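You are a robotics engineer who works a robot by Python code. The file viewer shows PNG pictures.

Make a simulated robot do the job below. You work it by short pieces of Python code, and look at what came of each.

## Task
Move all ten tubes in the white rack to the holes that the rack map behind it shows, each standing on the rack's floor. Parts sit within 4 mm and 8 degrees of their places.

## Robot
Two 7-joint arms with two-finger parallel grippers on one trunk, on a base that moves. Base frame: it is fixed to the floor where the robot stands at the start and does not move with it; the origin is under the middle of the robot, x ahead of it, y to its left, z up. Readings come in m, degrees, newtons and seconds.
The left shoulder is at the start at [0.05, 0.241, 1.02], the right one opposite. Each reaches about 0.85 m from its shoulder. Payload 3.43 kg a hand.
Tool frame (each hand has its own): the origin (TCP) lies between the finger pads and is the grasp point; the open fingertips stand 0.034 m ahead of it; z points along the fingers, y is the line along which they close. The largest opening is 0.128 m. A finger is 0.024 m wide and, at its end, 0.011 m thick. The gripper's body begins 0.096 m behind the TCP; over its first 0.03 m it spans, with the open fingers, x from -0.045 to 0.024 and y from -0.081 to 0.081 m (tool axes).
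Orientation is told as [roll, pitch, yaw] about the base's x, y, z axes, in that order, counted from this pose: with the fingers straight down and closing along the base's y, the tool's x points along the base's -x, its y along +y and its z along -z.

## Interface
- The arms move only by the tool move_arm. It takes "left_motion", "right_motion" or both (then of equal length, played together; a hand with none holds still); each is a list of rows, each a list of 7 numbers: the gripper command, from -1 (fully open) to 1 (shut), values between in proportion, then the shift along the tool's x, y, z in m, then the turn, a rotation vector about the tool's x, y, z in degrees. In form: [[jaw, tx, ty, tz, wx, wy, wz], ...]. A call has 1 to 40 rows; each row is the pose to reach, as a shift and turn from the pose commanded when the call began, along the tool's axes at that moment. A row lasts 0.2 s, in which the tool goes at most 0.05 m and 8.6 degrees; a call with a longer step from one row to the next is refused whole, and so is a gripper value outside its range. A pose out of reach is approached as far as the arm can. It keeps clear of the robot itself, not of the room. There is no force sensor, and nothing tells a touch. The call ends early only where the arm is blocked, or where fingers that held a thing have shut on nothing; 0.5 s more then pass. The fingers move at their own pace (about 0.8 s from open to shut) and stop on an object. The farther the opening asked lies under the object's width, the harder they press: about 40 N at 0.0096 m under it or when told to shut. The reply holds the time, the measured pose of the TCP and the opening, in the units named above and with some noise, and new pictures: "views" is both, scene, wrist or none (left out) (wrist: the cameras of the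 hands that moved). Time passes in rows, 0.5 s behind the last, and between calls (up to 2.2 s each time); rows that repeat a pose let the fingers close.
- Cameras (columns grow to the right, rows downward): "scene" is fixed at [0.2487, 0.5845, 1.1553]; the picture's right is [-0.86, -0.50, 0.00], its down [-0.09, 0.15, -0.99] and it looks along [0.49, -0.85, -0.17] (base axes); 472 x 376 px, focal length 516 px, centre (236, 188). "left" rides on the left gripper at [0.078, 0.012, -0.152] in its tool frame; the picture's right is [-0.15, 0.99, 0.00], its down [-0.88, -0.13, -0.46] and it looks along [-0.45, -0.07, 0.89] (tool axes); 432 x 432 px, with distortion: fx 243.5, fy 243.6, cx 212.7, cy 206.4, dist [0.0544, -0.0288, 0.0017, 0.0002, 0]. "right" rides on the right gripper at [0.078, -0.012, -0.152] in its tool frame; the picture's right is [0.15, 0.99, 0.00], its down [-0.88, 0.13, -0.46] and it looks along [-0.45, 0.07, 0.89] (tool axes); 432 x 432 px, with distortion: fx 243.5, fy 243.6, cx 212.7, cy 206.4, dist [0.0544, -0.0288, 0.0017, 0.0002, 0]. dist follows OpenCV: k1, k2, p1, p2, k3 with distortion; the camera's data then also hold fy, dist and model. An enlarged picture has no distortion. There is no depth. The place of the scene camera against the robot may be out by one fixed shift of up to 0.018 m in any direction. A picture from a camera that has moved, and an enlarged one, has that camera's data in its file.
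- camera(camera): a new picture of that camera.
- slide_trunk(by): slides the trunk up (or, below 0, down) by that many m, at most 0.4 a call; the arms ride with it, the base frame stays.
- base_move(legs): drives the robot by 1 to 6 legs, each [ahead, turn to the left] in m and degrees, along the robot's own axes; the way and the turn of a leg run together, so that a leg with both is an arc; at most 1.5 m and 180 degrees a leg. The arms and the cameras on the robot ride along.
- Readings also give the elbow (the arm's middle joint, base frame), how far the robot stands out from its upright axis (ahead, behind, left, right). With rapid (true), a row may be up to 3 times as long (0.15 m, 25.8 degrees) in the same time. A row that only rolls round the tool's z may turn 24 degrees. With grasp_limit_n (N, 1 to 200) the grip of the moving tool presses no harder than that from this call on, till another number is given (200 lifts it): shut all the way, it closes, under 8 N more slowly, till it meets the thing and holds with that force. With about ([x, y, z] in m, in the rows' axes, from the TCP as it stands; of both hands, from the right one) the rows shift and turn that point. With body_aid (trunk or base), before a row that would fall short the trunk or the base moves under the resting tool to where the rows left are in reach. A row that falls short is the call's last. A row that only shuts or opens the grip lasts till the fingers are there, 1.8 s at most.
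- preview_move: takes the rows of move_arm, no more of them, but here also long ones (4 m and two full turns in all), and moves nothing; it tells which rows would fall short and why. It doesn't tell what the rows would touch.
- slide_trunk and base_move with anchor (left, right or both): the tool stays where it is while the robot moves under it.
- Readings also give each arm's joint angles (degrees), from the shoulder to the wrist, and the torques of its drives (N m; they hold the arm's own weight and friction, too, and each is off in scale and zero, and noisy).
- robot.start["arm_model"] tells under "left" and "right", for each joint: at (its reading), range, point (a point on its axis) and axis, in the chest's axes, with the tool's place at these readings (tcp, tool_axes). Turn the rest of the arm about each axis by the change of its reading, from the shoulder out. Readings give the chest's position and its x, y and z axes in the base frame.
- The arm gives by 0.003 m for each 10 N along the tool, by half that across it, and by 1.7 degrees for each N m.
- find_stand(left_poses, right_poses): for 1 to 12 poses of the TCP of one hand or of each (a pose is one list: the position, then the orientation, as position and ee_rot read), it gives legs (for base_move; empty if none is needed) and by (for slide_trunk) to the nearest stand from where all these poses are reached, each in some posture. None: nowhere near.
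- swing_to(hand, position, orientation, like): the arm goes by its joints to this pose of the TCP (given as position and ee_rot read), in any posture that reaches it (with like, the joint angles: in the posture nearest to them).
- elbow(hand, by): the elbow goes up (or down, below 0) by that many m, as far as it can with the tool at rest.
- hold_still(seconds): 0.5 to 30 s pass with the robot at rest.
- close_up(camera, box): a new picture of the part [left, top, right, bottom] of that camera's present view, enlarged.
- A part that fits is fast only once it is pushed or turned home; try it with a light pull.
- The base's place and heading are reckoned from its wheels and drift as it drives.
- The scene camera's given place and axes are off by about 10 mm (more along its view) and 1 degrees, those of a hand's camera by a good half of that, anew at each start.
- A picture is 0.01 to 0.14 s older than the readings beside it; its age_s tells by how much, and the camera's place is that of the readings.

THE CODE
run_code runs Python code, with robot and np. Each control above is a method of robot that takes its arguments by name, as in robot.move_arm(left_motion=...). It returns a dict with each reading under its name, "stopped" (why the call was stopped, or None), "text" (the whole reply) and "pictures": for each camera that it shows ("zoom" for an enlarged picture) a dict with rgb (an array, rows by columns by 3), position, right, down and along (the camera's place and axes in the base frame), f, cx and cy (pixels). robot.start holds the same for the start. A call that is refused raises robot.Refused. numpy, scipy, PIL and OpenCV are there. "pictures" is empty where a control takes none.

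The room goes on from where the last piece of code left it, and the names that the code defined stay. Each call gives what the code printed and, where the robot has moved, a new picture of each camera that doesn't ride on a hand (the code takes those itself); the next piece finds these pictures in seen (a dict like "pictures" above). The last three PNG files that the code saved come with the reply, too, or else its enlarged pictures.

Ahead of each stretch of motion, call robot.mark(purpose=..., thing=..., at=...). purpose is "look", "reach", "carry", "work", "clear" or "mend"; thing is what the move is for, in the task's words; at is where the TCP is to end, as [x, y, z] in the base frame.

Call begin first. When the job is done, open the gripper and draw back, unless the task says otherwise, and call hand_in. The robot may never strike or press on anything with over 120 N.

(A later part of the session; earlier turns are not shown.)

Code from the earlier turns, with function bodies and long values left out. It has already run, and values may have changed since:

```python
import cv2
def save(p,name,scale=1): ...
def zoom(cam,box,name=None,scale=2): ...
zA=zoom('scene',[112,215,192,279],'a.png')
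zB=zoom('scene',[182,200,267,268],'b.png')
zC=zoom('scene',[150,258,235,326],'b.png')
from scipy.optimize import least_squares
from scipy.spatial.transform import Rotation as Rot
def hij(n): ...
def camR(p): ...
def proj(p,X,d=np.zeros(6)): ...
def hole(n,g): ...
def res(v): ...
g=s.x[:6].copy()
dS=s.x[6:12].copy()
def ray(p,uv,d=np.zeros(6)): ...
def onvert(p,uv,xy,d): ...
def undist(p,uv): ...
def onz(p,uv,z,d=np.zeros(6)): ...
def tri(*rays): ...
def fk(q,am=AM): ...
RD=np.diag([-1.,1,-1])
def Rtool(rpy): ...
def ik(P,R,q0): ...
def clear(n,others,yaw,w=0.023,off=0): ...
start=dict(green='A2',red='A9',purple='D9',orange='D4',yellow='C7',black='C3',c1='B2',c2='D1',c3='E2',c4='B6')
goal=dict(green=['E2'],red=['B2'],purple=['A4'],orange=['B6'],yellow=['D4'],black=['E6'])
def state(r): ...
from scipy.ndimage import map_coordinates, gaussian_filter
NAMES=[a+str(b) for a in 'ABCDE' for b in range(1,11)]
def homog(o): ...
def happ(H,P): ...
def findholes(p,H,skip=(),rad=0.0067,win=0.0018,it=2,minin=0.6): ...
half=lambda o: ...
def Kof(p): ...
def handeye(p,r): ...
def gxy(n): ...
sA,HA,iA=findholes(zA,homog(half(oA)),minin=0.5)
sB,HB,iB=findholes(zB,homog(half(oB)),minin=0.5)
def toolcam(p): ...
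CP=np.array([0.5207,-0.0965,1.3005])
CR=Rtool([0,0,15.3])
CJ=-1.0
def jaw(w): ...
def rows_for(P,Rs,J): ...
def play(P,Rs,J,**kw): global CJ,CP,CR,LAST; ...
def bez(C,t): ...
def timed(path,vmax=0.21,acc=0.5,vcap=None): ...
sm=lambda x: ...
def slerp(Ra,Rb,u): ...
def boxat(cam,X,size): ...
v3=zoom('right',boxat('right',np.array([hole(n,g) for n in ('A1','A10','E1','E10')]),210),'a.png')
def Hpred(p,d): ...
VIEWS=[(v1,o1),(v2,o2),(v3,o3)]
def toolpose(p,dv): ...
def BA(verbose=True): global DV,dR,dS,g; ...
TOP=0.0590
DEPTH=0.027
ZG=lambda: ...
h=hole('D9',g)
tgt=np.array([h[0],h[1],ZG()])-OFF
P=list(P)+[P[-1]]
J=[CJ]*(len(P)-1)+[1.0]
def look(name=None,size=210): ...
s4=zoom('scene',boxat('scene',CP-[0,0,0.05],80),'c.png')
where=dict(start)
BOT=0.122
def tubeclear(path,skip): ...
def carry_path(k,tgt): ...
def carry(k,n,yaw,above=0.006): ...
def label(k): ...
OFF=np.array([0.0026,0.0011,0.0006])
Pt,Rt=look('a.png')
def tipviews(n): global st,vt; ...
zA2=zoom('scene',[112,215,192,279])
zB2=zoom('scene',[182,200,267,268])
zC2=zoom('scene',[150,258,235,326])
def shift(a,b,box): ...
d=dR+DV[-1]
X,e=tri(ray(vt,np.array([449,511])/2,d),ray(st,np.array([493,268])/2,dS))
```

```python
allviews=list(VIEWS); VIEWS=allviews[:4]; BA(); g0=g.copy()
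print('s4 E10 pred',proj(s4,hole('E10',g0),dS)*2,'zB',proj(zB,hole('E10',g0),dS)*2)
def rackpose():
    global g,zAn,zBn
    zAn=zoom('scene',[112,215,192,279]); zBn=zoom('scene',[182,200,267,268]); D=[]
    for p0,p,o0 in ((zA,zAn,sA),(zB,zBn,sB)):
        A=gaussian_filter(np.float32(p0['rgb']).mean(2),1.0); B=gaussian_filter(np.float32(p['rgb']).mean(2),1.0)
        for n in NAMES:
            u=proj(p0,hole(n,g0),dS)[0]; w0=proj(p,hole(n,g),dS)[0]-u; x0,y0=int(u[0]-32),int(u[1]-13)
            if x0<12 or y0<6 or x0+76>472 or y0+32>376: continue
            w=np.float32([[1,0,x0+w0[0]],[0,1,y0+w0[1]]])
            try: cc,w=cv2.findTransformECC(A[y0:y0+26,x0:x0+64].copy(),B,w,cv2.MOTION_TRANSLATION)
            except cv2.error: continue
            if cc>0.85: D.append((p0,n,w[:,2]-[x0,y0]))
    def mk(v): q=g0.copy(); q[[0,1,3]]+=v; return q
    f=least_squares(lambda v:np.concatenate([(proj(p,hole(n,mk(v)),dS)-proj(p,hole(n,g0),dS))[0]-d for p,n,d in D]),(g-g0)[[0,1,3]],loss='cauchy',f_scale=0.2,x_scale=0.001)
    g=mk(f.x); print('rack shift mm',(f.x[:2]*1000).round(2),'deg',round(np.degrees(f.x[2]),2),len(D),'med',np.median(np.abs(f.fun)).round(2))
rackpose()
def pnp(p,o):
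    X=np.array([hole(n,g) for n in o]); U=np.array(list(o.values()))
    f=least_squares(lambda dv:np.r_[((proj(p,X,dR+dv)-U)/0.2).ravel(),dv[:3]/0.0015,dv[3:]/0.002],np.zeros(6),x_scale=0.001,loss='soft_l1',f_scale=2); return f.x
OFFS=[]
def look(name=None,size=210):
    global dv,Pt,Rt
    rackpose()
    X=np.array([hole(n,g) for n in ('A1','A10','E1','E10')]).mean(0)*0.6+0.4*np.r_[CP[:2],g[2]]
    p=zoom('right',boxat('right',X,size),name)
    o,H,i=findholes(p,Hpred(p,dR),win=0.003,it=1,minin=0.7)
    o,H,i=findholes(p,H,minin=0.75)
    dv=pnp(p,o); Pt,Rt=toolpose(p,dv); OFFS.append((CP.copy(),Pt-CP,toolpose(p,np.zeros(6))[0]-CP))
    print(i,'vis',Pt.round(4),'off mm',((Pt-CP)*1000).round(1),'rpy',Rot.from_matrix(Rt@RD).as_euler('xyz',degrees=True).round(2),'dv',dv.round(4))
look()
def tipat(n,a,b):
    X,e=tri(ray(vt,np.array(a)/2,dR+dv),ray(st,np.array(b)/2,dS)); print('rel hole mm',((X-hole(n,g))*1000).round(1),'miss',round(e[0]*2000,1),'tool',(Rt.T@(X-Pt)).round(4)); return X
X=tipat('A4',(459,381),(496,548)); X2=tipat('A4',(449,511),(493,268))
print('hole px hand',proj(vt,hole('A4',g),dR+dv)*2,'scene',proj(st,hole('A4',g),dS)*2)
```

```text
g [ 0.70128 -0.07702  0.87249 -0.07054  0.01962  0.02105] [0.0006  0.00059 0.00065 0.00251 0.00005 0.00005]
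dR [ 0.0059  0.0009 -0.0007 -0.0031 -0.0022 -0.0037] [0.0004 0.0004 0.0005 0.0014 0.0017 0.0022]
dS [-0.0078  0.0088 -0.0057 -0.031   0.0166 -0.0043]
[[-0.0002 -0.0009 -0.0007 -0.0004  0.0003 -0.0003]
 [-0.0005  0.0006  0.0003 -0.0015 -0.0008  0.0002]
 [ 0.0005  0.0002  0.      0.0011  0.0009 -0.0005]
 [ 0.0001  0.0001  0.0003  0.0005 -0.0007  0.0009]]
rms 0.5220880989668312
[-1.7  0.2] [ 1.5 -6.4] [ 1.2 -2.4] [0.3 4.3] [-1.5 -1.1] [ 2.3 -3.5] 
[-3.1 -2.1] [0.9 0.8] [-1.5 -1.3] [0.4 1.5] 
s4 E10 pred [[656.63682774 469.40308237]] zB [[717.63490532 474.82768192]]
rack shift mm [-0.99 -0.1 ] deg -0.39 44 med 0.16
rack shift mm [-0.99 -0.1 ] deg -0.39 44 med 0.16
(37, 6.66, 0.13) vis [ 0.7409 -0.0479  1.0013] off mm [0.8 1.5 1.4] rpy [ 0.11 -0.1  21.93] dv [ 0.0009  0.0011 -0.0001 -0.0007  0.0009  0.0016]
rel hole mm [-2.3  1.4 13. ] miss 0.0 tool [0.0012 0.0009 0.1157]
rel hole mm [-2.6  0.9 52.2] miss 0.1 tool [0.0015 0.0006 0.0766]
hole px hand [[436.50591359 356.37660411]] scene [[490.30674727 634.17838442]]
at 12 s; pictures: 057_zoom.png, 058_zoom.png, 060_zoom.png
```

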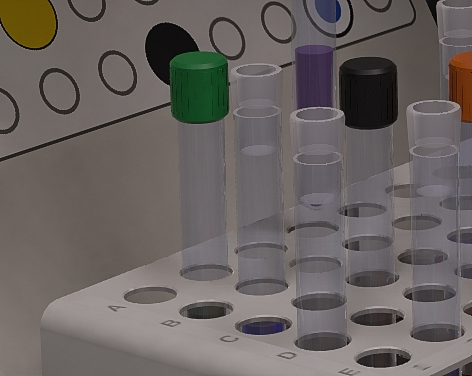

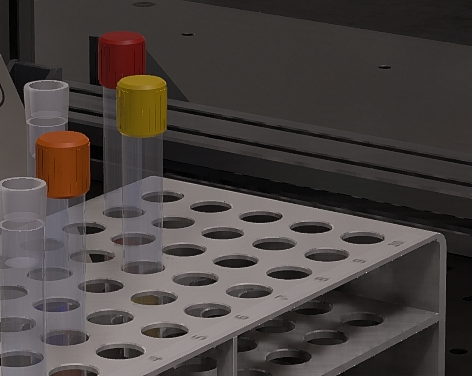

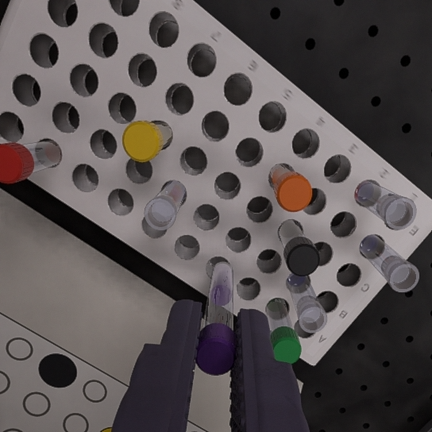

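```python
def down_path(dxy,z,vmax=0.06):
    tgt=np.r_[CP[:2]+dxy,z]
    P,sk,L=timed([bez([CP,np.r_[tgt[:2],CP[2]-0.002],np.r_[tgt[:2],CP[2]-0.007]],t) for t in np.linspace(0,1,20)]+[tgt],vmax=vmax,acc=0.15)
    return list(P)
P=down_path(np.array([0.0020,-0.0011]),CP[2]-0.062)
robot.mark(purpose='carry',thing='purple-capped tube to hole A4',at=[float(x) for x in P[-1]])
r=play(P,[CR]*len(P),[1.0]*len(P))
look('a.png'); tipviews('A4'); print('tcp-hole',((Pt-hole('A4',g))*1000).round(1))
```

```text
t 13.8 stopped None pos [ 0.7417 -0.051   0.9382] err mm [-0.3 -0.5  0.3] rot [ 0.1 -0.1 21.9] w 0.0136
rack shift mm [-0.71 -0.36] deg -0.48 41 med 0.12
(26, 6.69, 0.18) vis [ 0.7442 -0.0499  0.939 ] off mm [2.1 0.6 1.1] rpy [ 0.06 -0.12 21.95] dv [ 0.0011  0.0007  0.0018 -0.0007 -0.0008  0.0001]
hole px hand [[435.10845373 339.68812572]] scene [[477.85675195 633.10941872]]
tcp-hole [ 2.  -0.9 66.5]
at 14 s; pictures: scene, a.png, b.png, c.png
```

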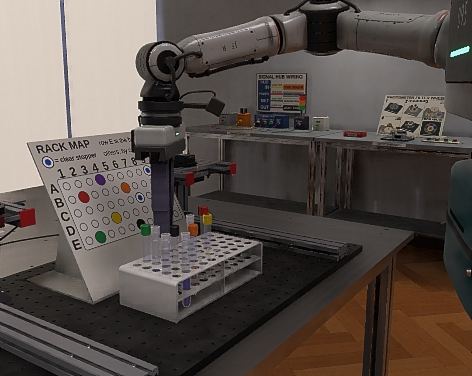

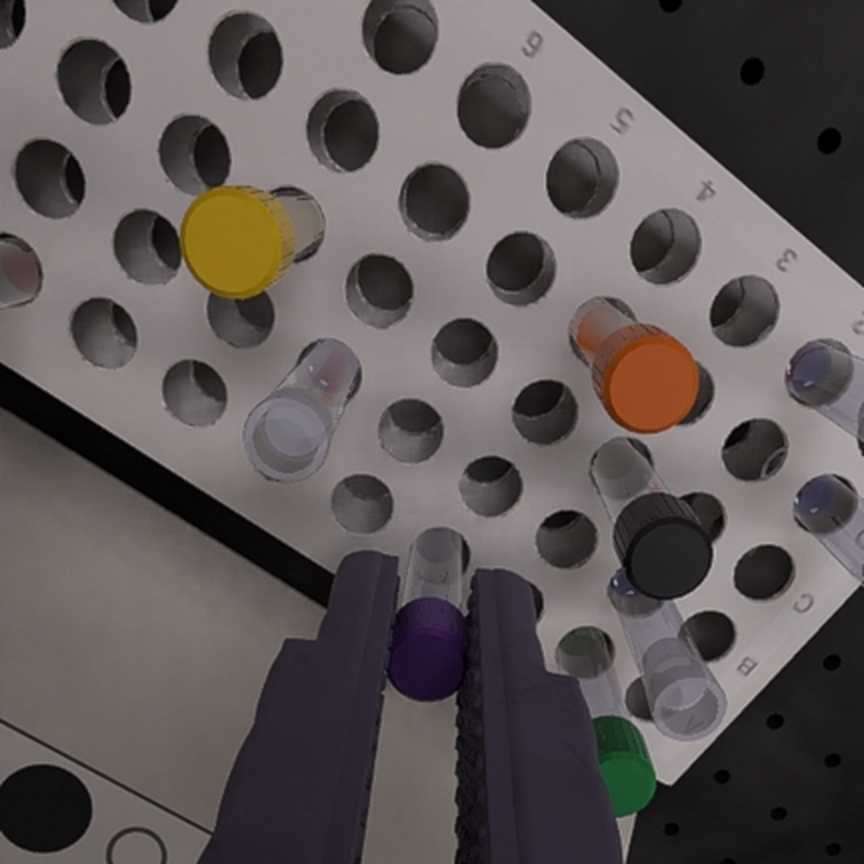

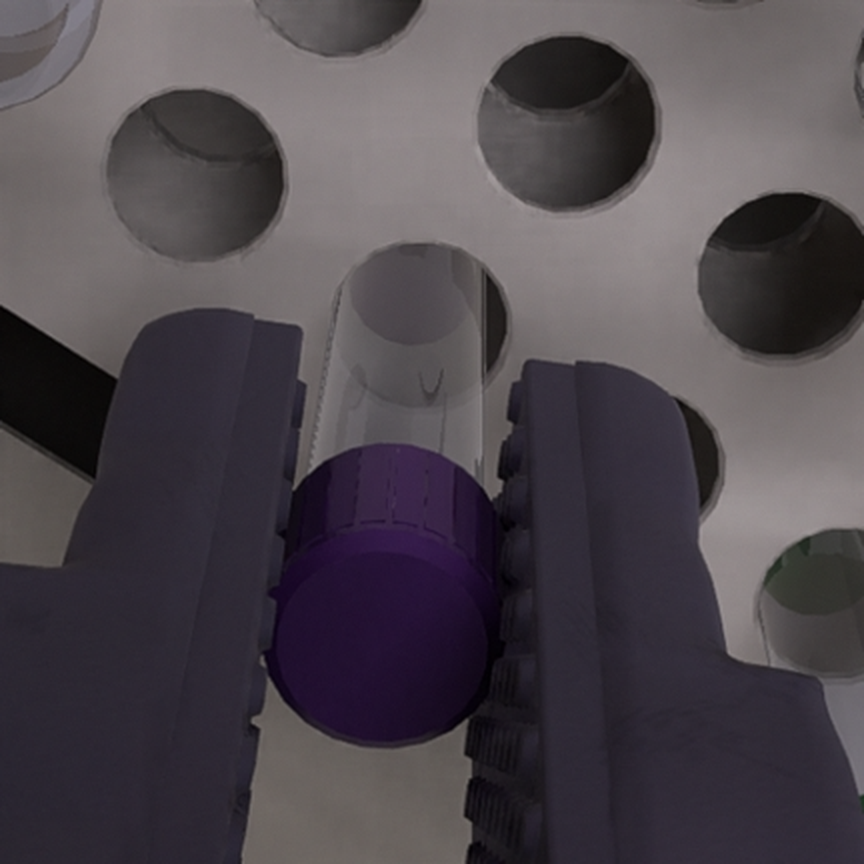

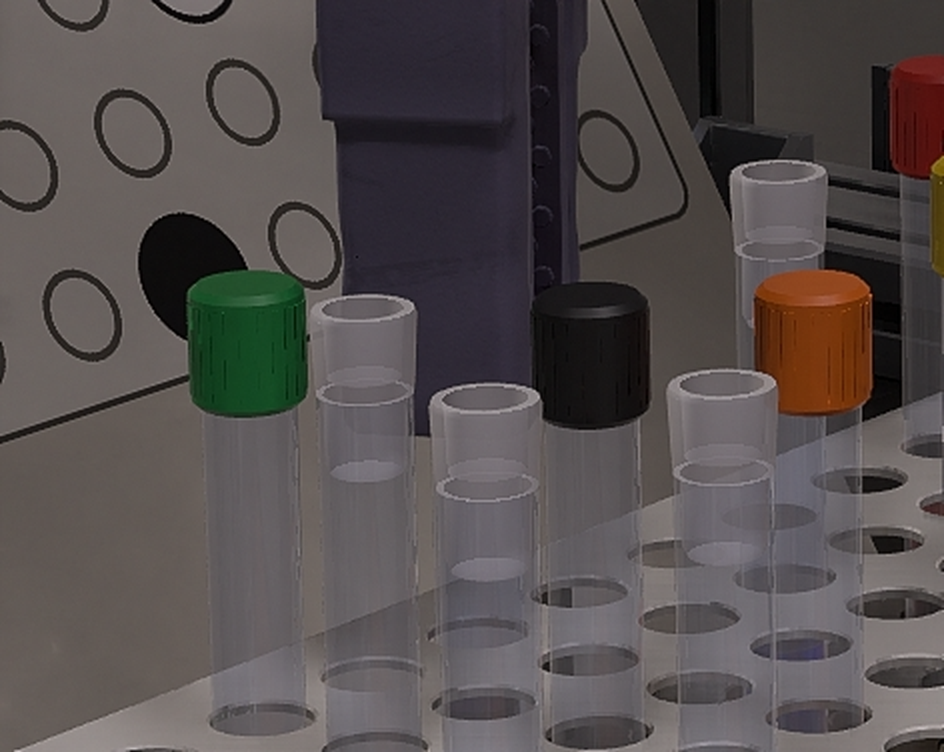

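```python
SL=np.array([0.0014,-0.00095,0])/-0.062   # sideways drift of the real hand per m of height
ZLOW=0.9379
def low_target(n,yaw,offlow,dx=0.0):
    R=Rtool([0,0,yaw]); t=hole(n,g)-R@np.array([dx,0.0005,0])-offlow; t[2]=ZLOW; return t
def release_and_reach(k,n,k2,yaw,offlow,w=0.025,dx=0.0):
    where[k]=n; n2=where[k2]; tgt=low_target(n2,yaw,offlow,dx); up=np.array([0,0,1.])
    print('finger clearance there mm',round(clear(n2,[o for o in where.values() if o!=n2],yaw,w,dx)*1000,1))
    a=CP+0.034*(up-SL); b=tgt+0.037*(up-SL); d=np.linalg.norm(a-b); H=min(0.05,0.018+0.25*d)
    path=[CP]+[bez([a,a+H*up,b+H*up,b],t) for t in np.linspace(0,1,50)]+[tgt]
    P,sk,L=timed(path,vmax=0.11+0.5*d,acc=0.35,vcap=lambda s,e:0.07 if e<0.042 else (0.1 if s<0.034 else 1))
    Rs=[slerp(CR,Rtool([0,0,yaw]),sm((s-0.036)/(L-0.08))) for s in sk]
    robot.mark(purpose='clear',thing=label(k)+' in hole '+n,at=[float(x) for x in CP])
    play([CP],[CR],[jaw(w)])
    robot.mark(purpose='reach',thing=label(k2)+' in hole '+n2,at=[float(x) for x in tgt])
    play(P,Rs,[jaw(w)]*len(P))
    look('a.png'); tipviews(n2); print('hole in tool frame mm',(Rt.T@(hole(n2,g)-Pt)*1000).round(1))
release_and_reach('purple','A4','black',24,np.array([0.0023,0.0006,0]))
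```

```text
finger clearance there mm 8.0
t 14.6 stopped None pos [ 0.7416 -0.0511  0.9382] err mm [-0.4 -0.6  0.3] rot [ 0.1 -0.1 21.9] w 0.0244
t 17.0 stopped None pos [ 0.7034 -0.0264  0.9381] err mm [ 0.8 -0.4  0.2] rot [ 0.1  0.1 23.7] w 0.0244
rack shift mm [-0.69 -0.4 ] deg -0.51 42 med 0.17
(22, 6.65, 0.13) vis [ 0.7045 -0.0248  0.9385] off mm [1.9 1.2 0.6] rpy [-0.07  0.09 23.75] dv [ 0.0006 -0.      0.0002 -0.001   0.      0.0005]
hole px hand [[443.06884382 339.07812916]] scene [[478.52959597 637.38460815]]
hole in tool frame mm [-0.2 -0.2 66. ]
at 17 s; pictures: scene, a.png, b.png, c.png
```

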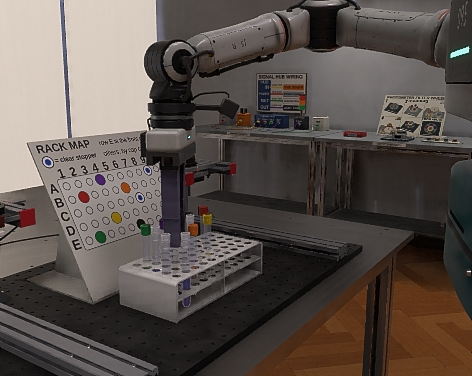

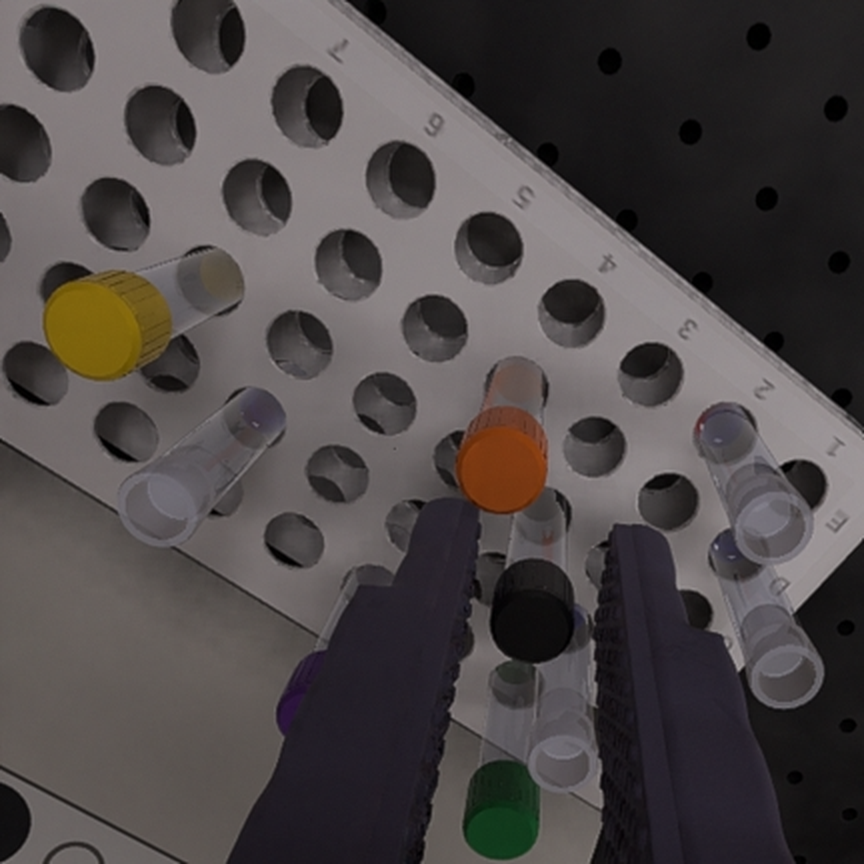

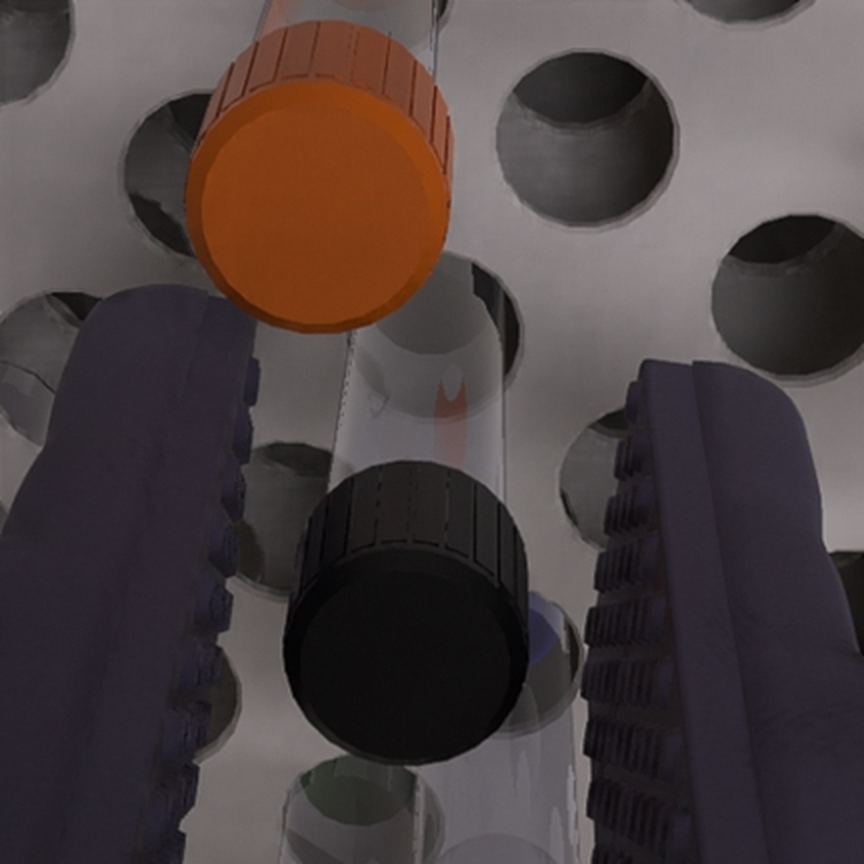

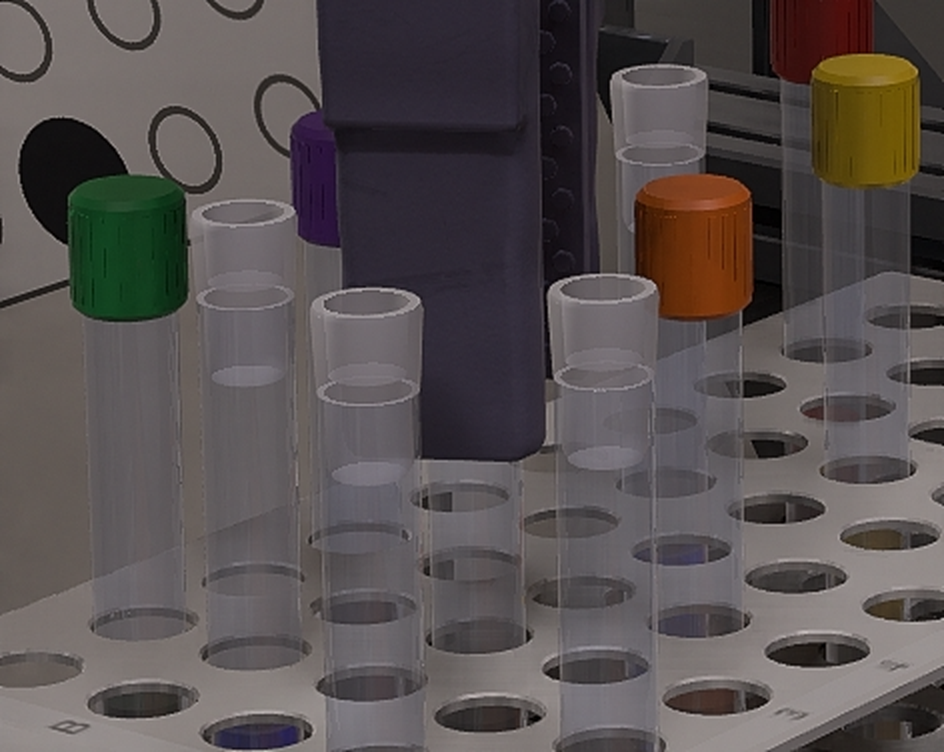

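```python
OFF=np.array([0.0012,0.0017,0.0012])
def carry_path(k,tgt,lift=(0,0)):
    up=np.array([0,0,1.]); za=g[2]+BOT+0.012-OFF[2]
    a=CP+(za-CP[2])*(up-SL)+np.r_[lift,0]; b=np.r_[tgt[:2],max(tgt[2],a[2])+0.002]
    need=min(0.012,0.9*tubeclear([a,b],k))
    for H in np.arange(0.024,0.12,0.004):
        d=np.linalg.norm(b[:2]-a[:2]); u=np.r_[(b[:2]-a[:2])/d,0]; done=False
        for rr in (0.05,0.04,0.03):
            rh=min(rr,d/2); rv=min(rr,H); A=a+H*up; B=np.r_[b[:2],A[2]]
            path=[CP,a]+[bez([A-rv*up,A,A+rh*u],t) for t in np.linspace(0,1,20)]+[bez([B-rh*u,B,B-min(rv,B[2]-b[2])*up],t) for t in np.linspace(0,1,20)]+[b,tgt]
            dense=np.concatenate([np.linspace(x,y,max(2,int(np.linalg.norm(y-x)/0.002))) for x,y in zip(path[1:-1],path[2:])])
            c=tubeclear(dense,k)
            far=[p for p in dense if min(np.linalg.norm(p[:2]-a[:2]),np.linalg.norm(p[:2]-b[:2]))>0.012]
            if c>=need and tubeclear(far,k)>=0.011: done=True; break
        if done: break
    print('arc',round(H,3),rr,'clearance',round(c,4)); assert done
    return path
def grip_and_carry(k,n,yaw,dx=0.0,lift=(0,0),above=0.006):
    assert n not in where.values() and n in goal[k]
    print('finger clearance at target mm',round(clear(n,[o for kk,o in where.items() if kk!=k],yaw,0.025,dx)*1000,1))
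    R=Rtool([0,0,yaw]); tgt=hole(n,g)+[0,0,BOT+above]-OFF-R@np.array([dx,0.0008,0])
    P,sk,L=timed(carry_path(k,tgt,lift),vmax=0.19,acc=0.3,vcap=lambda a,b:0.07 if a<0.055 else 1)
    Rs=[slerp(CR,R,sm((a-0.07)/(L-0.085))) for a in sk]
    robot.mark(purpose='reach',thing=label(k)+' in hole '+where[k],at=[float(x) for x in CP])
    r=play([CP],[CR],[1.0]); assert 0.009<r['right_gripper_width']<0.016
    robot.mark(purpose='carry',thing=label(k)+' to hole '+n,at=[float(tgt[0]),float(tgt[1]),ZLOW])
    play(P,Rs,[1.0]*len(P))
    look('a.png'); tipviews(n)
    X=Pt+Rt@np.array([dx,0.0008,0.1159]); print('expected tip px',(proj(vt,X,dR+dv)*2).round(),(proj(st,X,dS)*2).round())
grip_and_carry('black','E6',24)
```

```text
finger clearance at target mm 10.8
arc 0.064 0.03 clearance 0.0123
t 18.2 stopped None pos [ 0.7035 -0.0264  0.9382] err mm [ 0.9 -0.4  0.3] rot [ 0.1  0.1 23.7] w 0.0133
t 21.2 stopped None pos [ 0.6591 -0.0882  1.0017] err mm [-0.7 -1.   2.4] rot [ 0.1  0.1 23.7] w 0.0133
rack shift mm [-0.16 -1.  ] deg -0.62 32 med 0.19
(26, 6.61, 0.13) vis [ 0.6601 -0.0874  1.0025] off mm [ 0.3 -0.2  3.2] rpy [-0.06  0.07 23.78] dv [ 0.0001  0.0003  0.0001  0.0001 -0.0008 -0.0005]
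hole px hand [[439.41302614 376.17429493]] scene [[480.58278649 632.90101061]]
expected tip px [[433. 393.]] [[496. 532.]]
at 21 s; pictures: scene, a.png, b.png, c.png
```

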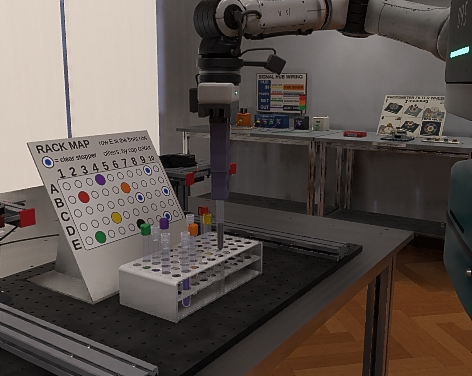

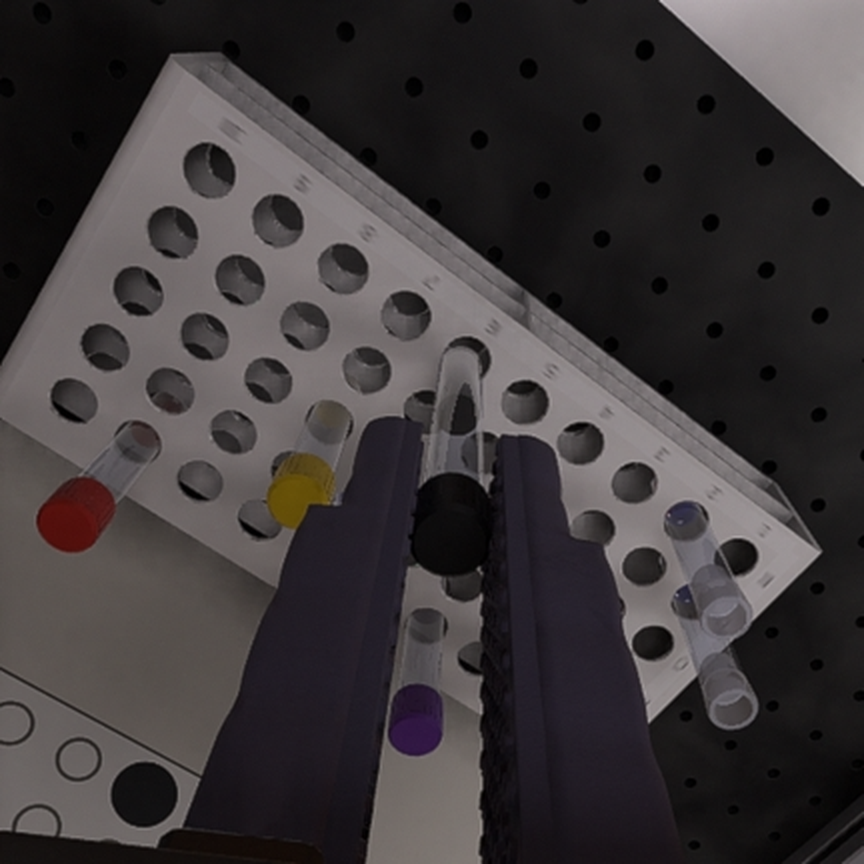

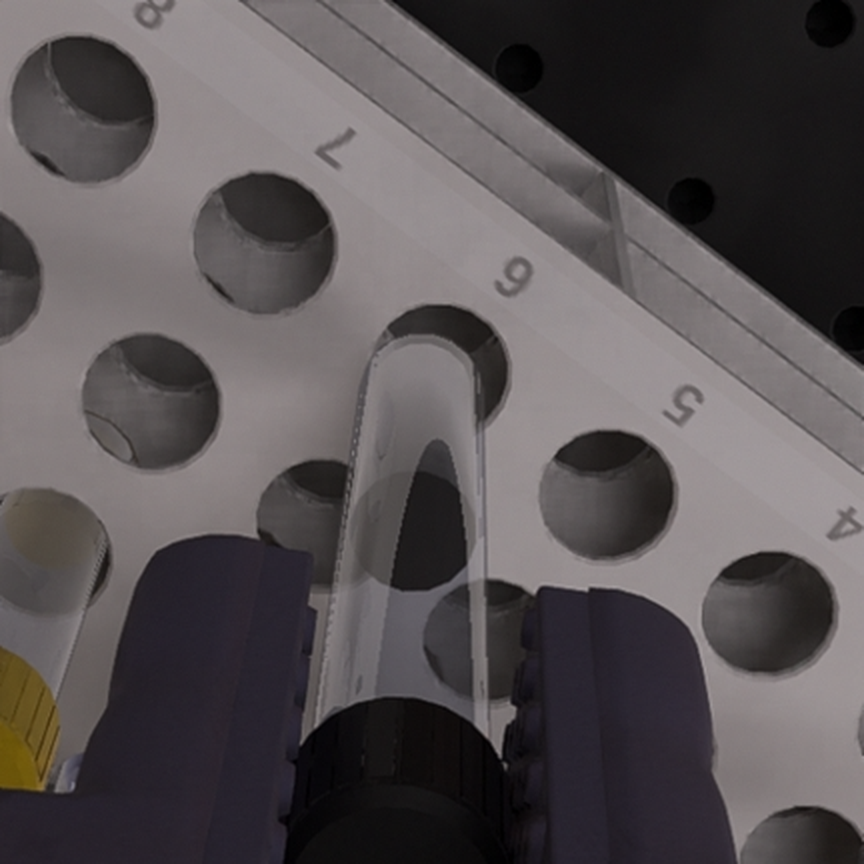

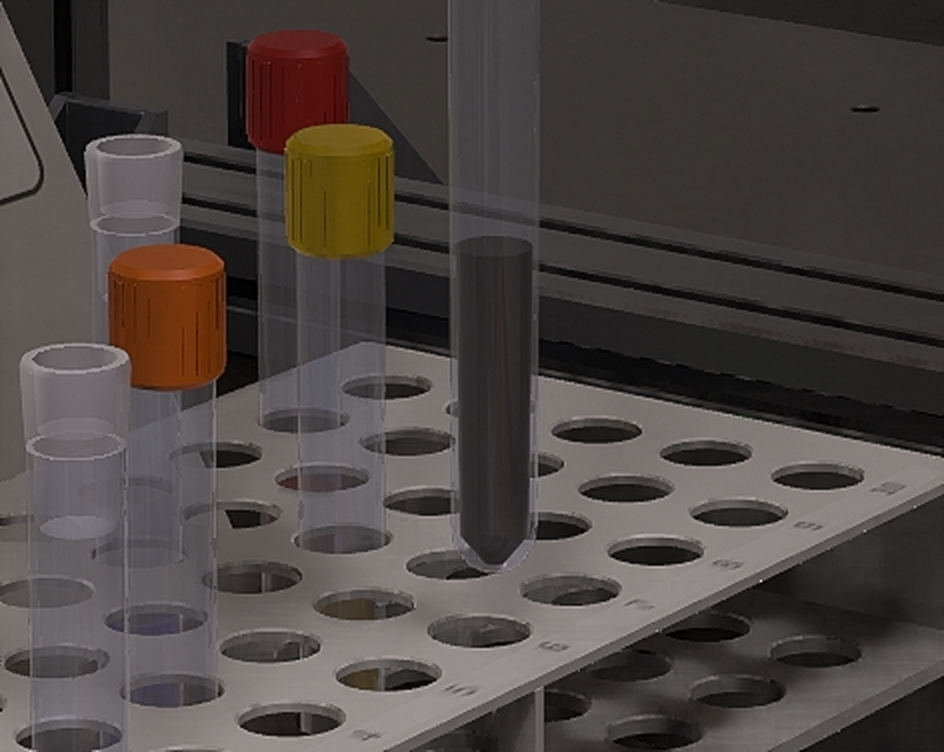

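```python
print(LAST['right_joint angles'],LAST['right_elbow'],LAST['chest position'])
def insert(k,n,X,offlow=(0.0022,0.0008),w=(0.3,0.65)):
    e=(hole(n,g)-X)[:2]; drift=np.array(offlow)-(Pt-CP)[:2]
    d0=e-w[0]*drift; d1=e-w[1]*drift; print('corrections mm',(d0*1000).round(1),(d1*1000).round(1))
    assert np.linalg.norm(e)<0.006
    a=CP[:2]+d0
    P,sk,L=timed([bez([CP,np.r_[a,CP[2]-0.002],np.r_[a,CP[2]-0.007]],t) for t in np.linspace(0,1,20)]+[np.r_[CP[:2]+d1,ZLOW+0.0002]],vmax=0.06,acc=0.15)
    robot.mark(purpose='carry',thing=label(k)+' to hole '+n,at=[float(x) for x in P[-1]])
    play(P,[CR]*len(P),[1.0]*len(P))
    look(); tipviews(n); print('hole in tool frame mm',(Rt.T@(hole(n,g)-Pt)*1000).round(1))
X=tipat('E6',(422,396),(493,529)); X2=tipat('E6',(415,531),(495,246))
insert('black','E6',X)
print(LAST['right_joint angles'],LAST['right_elbow'],LAST['chest position'])
```

```text
[114.6, 48.8, -112.9, 106.1, -75.5, 82.1, -135.3] [0.5325, -0.3592, 1.2731] [0.1672, 0.0228, 1.1913]
rel hole mm [-0.7 -2.2 14.1] miss 0.1 tool [-0.0005 -0.0002  0.1159]
rel hole mm [-1.  -2.2 53.7] miss 0.1 tool [-0.0002 -0.      0.0763]
corrections mm [0.1 1.9] [-0.6  1.6]
t 23.7 stopped None pos [ 0.6581 -0.0855  0.9389] err mm [-1.1  0.2  0.8] rot [ 0.1  0.1 23.7] w 0.0133
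rack shift mm [-0.65 -0.84] deg -0.81 30 med 0.23
(21, 6.61, 0.18) vis [ 0.6597 -0.0847  0.9388] off mm [0.5 1.  0.7] rpy [-0.01  0.04 23.75] dv [ 0.      0.0001  0.001  -0.0012  0.     -0.0005]
hole px hand [[440.28797267 346.00295966]] scene [[482.70174813 634.16280798]]
hole in tool frame mm [-0.7 -0.7 66.3]
[108.6, 47.7, -116.9, 106.7, -81.4, 74.3, -133.6] [0.5417, -0.3506, 1.2501] [0.1672, 0.0228, 1.1909]
at 24 s; pictures: scene, b.png, c.png
```

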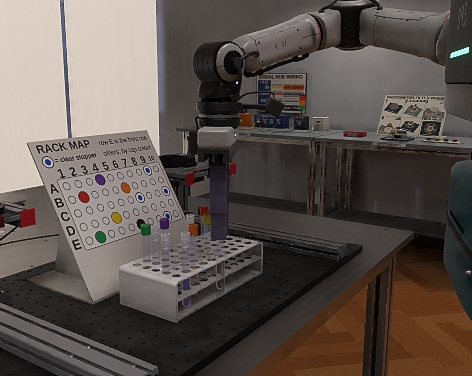

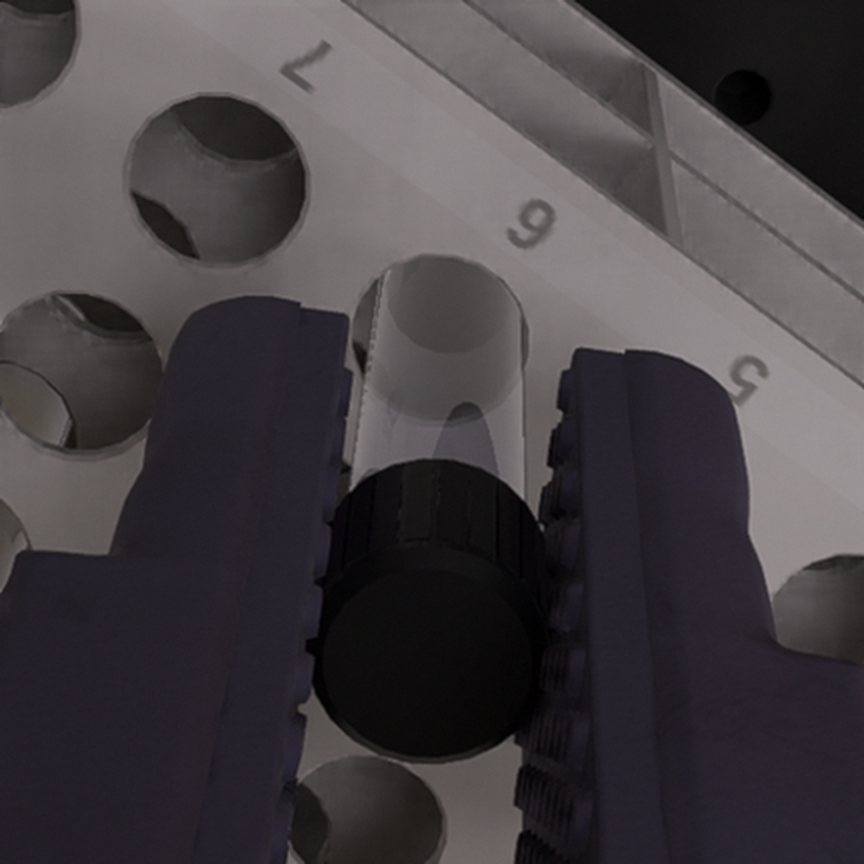

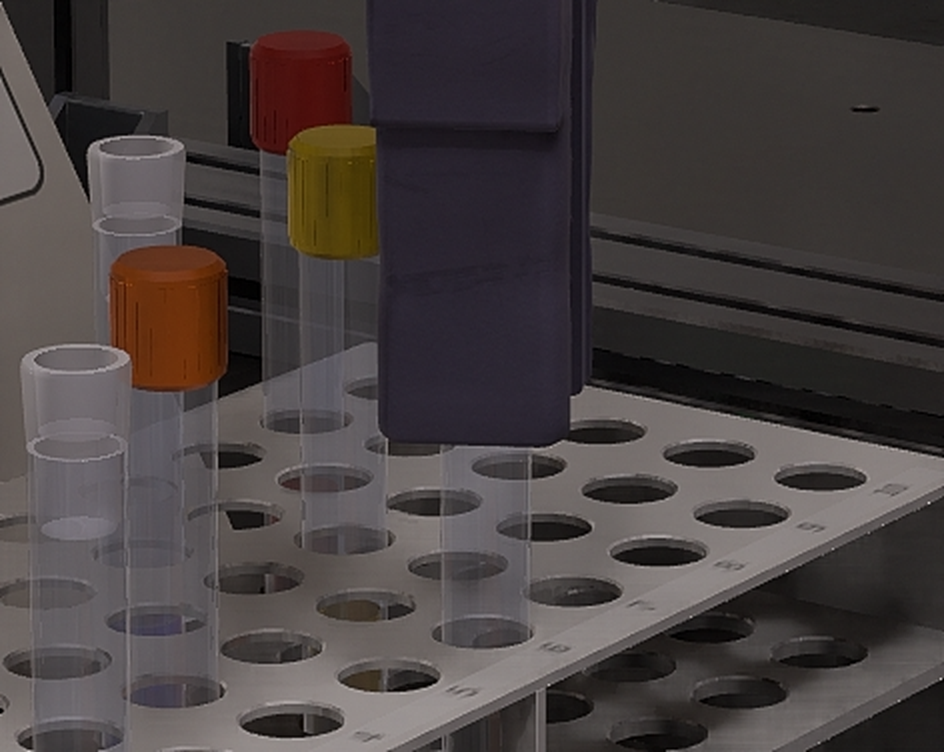

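```python
SL=np.array([0.0007,-0.0002,0])/-0.062
def low_target(n,yaw,offlow,dx=0.0):
    R=Rtool([0,0,yaw]); t=hole(n,g)-R@np.array([dx,0.0002,0])-offlow; t[2]=ZLOW; return t
release_and_reach('black','E6','c4',24,np.array([0.0016,0.0010,0]))
```

```text
finger clearance there mm 8.0
t 24.7 stopped None pos [ 0.6581 -0.0855  0.939 ] err mm [-1.1  0.2  0.9] rot [ 0.1  0.1 23.7] w 0.0247
t 27.1 stopped None pos [ 0.7164 -0.0923  0.937 ] err mm [-1.4 -1.1 -0.9] rot [ 0.1  0.1 23.7] w 0.0247
rack shift mm [-0.67 -0.85] deg -0.77 37 med 0.17
(27, 6.67, 0.18) vis [ 0.7185 -0.0907  0.9381] off mm [0.7 0.5 0.2] rpy [ 0.05  0.05 23.76] dv [-0.0005  0.0013  0.0004  0.0005 -0.0006 -0.0007]
hole px hand [[442.2012217  339.30782149]] scene [[476.80846205 625.59322289]]
hole in tool frame mm [-1.   0.2 65.6]
at 27 s; pictures: scene, a.png, b.png, c.png
```

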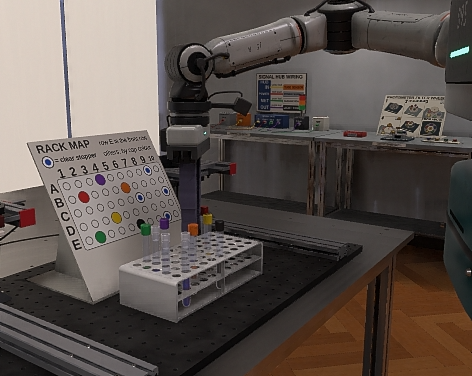

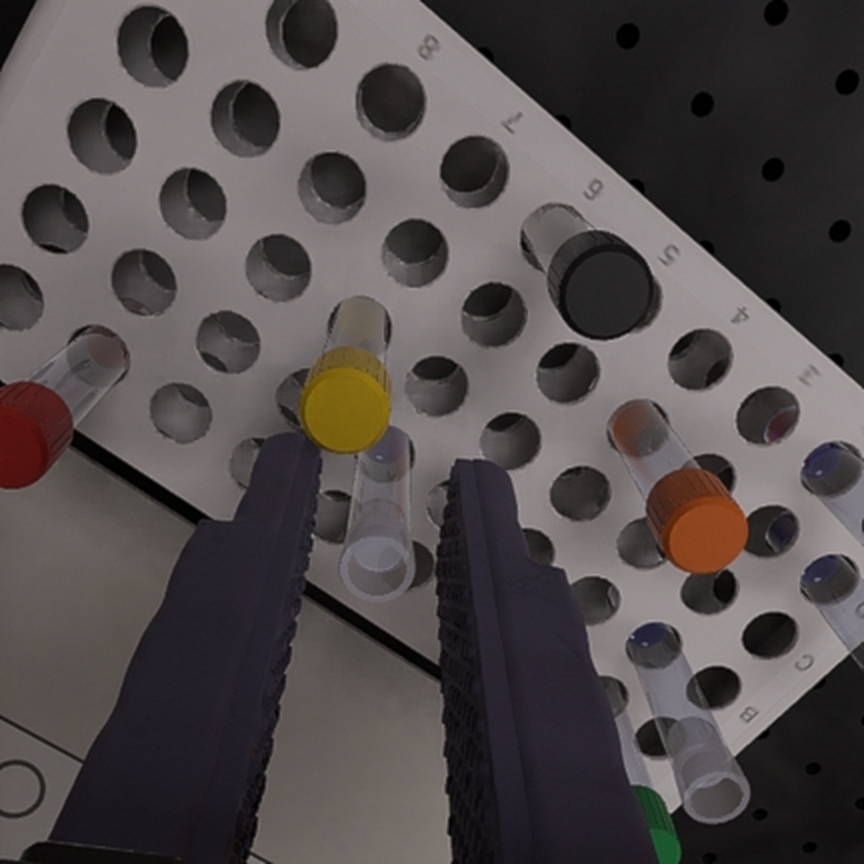

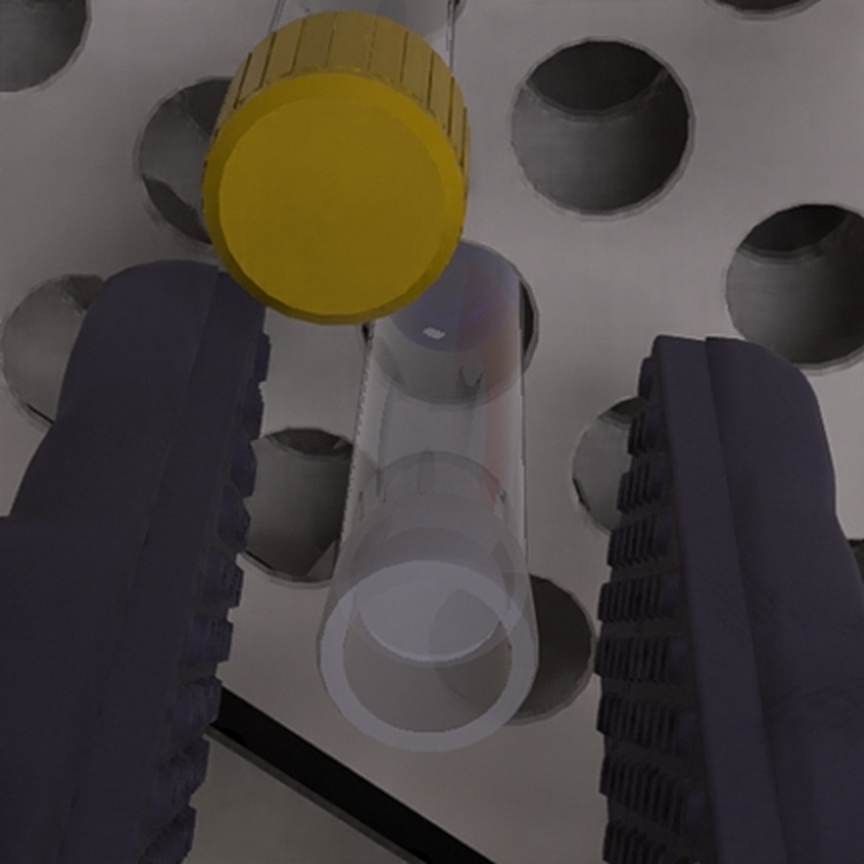

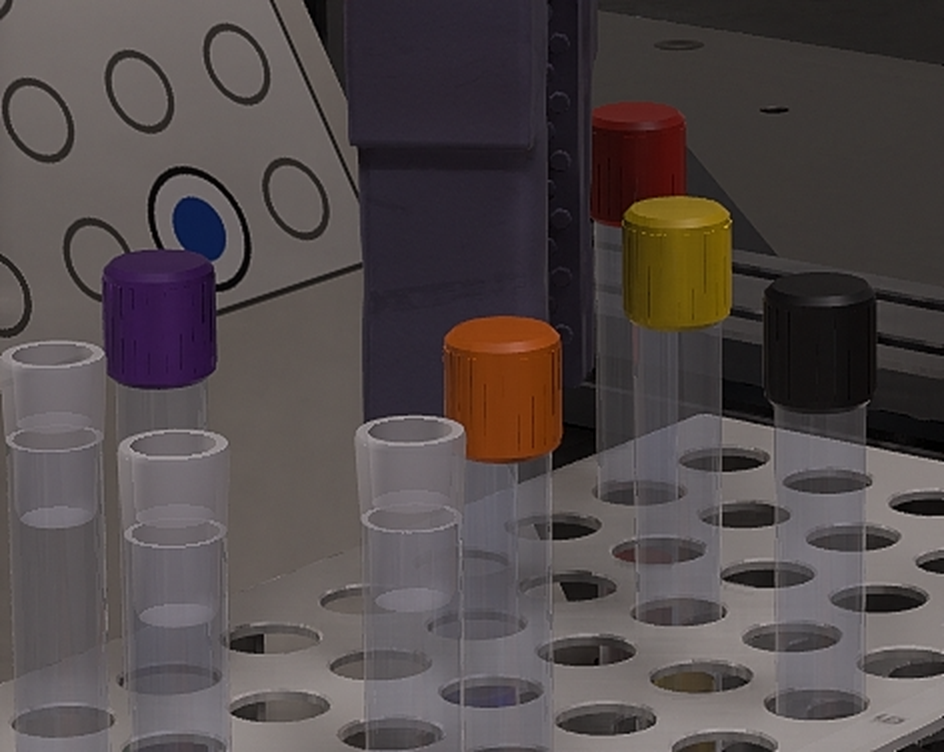

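```python
OFF=np.array([0.0010,0.0002,0.0015])
grip_and_carry('c4','C10',24,dx=-0.0008)
```

```text
finger clearance at target mm 26.3
arc 0.064 0.03 clearance 0.0122
t 28.5 stopped None pos [ 0.7165 -0.0915  0.9378] err mm [-1.3 -0.3 -0.1] rot [ 0.   0.1 23.7] w 0.0123
t 31.5 stopped None pos [ 0.6908 -0.1746  0.9999] err mm [-0.5 -1.1  0.9] rot [ 0.   0.1 23.7] w 0.0123
rack shift mm [-0.59 -0.79] deg -0.72 39 med 0.23
(32, 6.63, 0.11) vis [ 0.6928 -0.1727  1.0004] off mm [1.5 0.8 1.4] rpy [ 0.01  0.08 23.86] dv [-0.0013  0.0007  0.0004 -0.0014  0.0019 -0.0002]
hole px hand [[447.02529856 373.94879999]] scene [[479.83066341 610.94332711]]
expected tip px [[455. 401.]] [[477. 534.]]
at 31 s; pictures: scene, a.png, b.png, c.png
```

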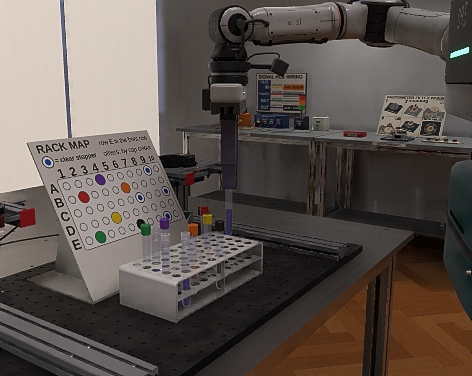

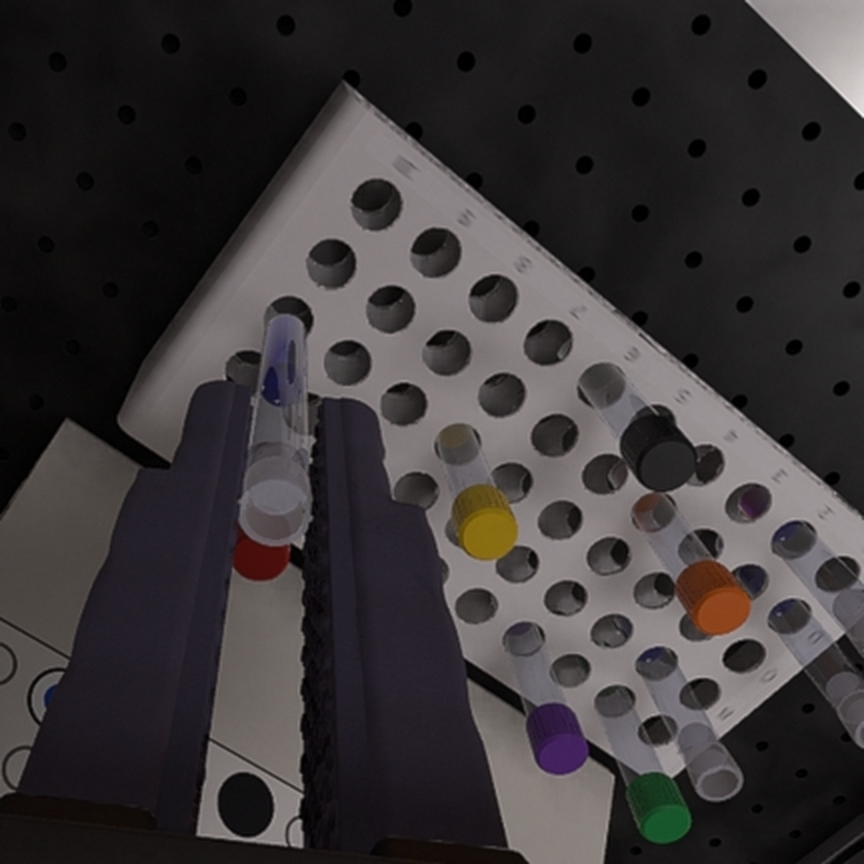

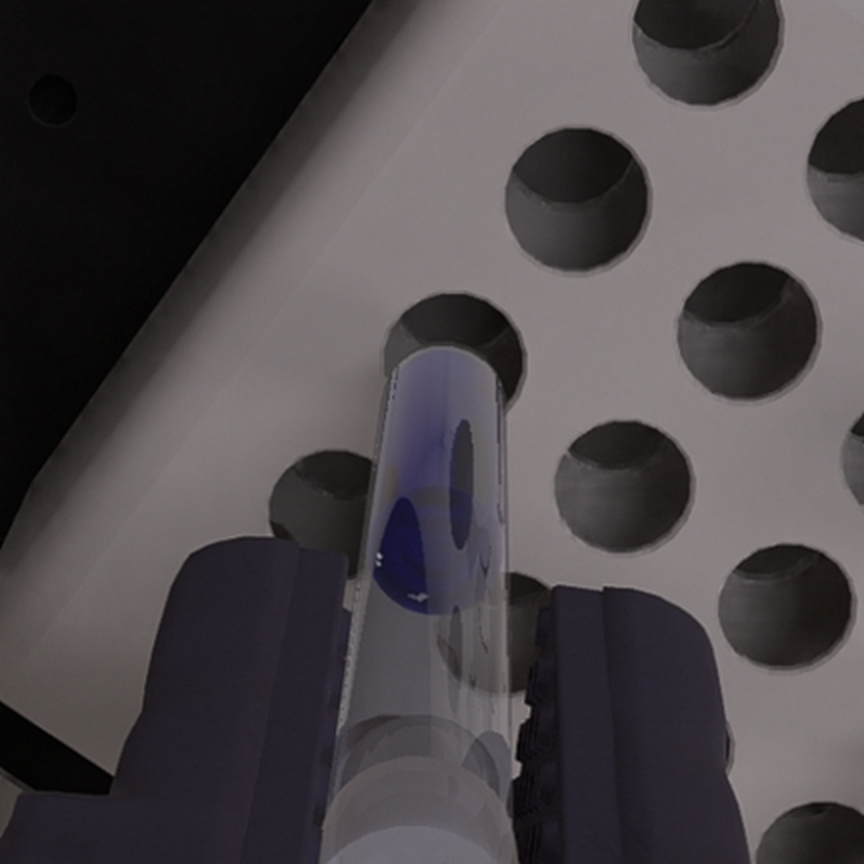

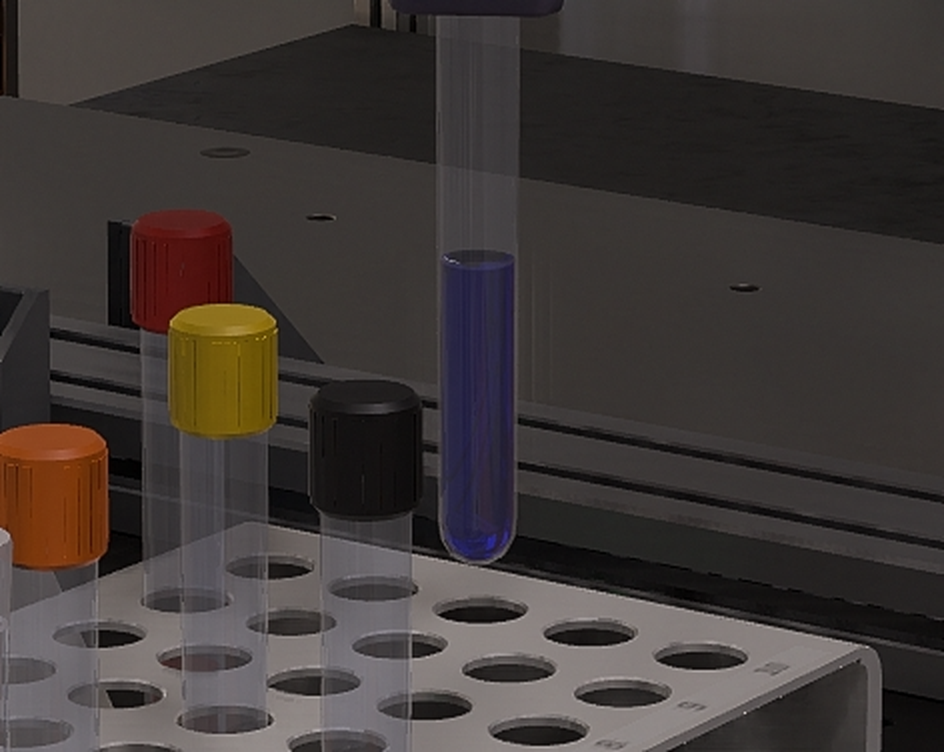

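```python
def localdv(p):
    o,H,i=findholes(p,Hpred(p,dR+dv),win=0.0025,it=1,minin=0.7)
    X=np.array([hole(n,g) for n in o]); U=np.array(list(o.values()))
    f=least_squares(lambda e:np.r_[((proj(p,X,dR+dv+e)-U)/0.4).ravel(),e[:3]/0.001,e[3:]/0.002],np.zeros(6),x_scale=0.001,loss='soft_l1',f_scale=2)
    print('local',len(o),'px shift',np.median(U-proj(p,X,dR+dv),axis=0).round(1),'rms',np.sqrt(np.mean(f.fun**2)).round(2)); return dv+f.x
def tipat(n,a,b):
    d=localdv(vt); P_,R_=toolpose(vt,d)
    X,e=tri(ray(vt,np.array(a)/2,dR+d),ray(st,np.array(b)/2,dS)); print('rel hole mm',((X-hole(n,g))*1000).round(1),'miss',round(e[0]*2000,1),'tool',(R_.T@(X-P_)).round(4)); return X
X=tipat('C10',(444,407),(479,525)); X2=tipat('C10',(437,550),(478,260))
print(vt['position'],vt['age_s'])
for k in range(3):
    p=robot.camera(camera='right')['pictures']['right']; print(p['position'],p['along'],p['age_s'])
    p=zoom('right',[100,100,310,310]); print(p['position'],p['along'],p['age_s'])
```

```text
local 3 px shift [-0.6 -0. ] rms 0.15
rel hole mm [ 0.7 -0.3 13.2] miss 0.5 tool [-0.0009 -0.0002  0.1148]
local 3 px shift [-0.6 -0. ] rms 0.15
rel hole mm [ 0.7 -0.1 53.9] miss 0.0 tool [-0.001  -0.      0.0741]
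[ 0.6251 -0.2145  1.1525] 0.028
[ 0.6251 -0.2145  1.1525] [ 0.384   0.2411 -0.8914] 0.028
[ 0.6251 -0.2145  1.1525] [ 0.384   0.2411 -0.8914] 0.028
[ 0.6251 -0.2145  1.1525] [ 0.384   0.2411 -0.8914] 0.028
[ 0.6251 -0.2145  1.1525] [ 0.384   0.2411 -0.8914] 0.028
[ 0.6251 -0.2145  1.1525] [ 0.384   0.2411 -0.8914] 0.028
[ 0.6251 -0.2145  1.1525] [ 0.384   0.2411 -0.8914] 0.028
at 31 s; pictures: 126_zoom.png, 128_zoom.png, 130_zoom.png
```

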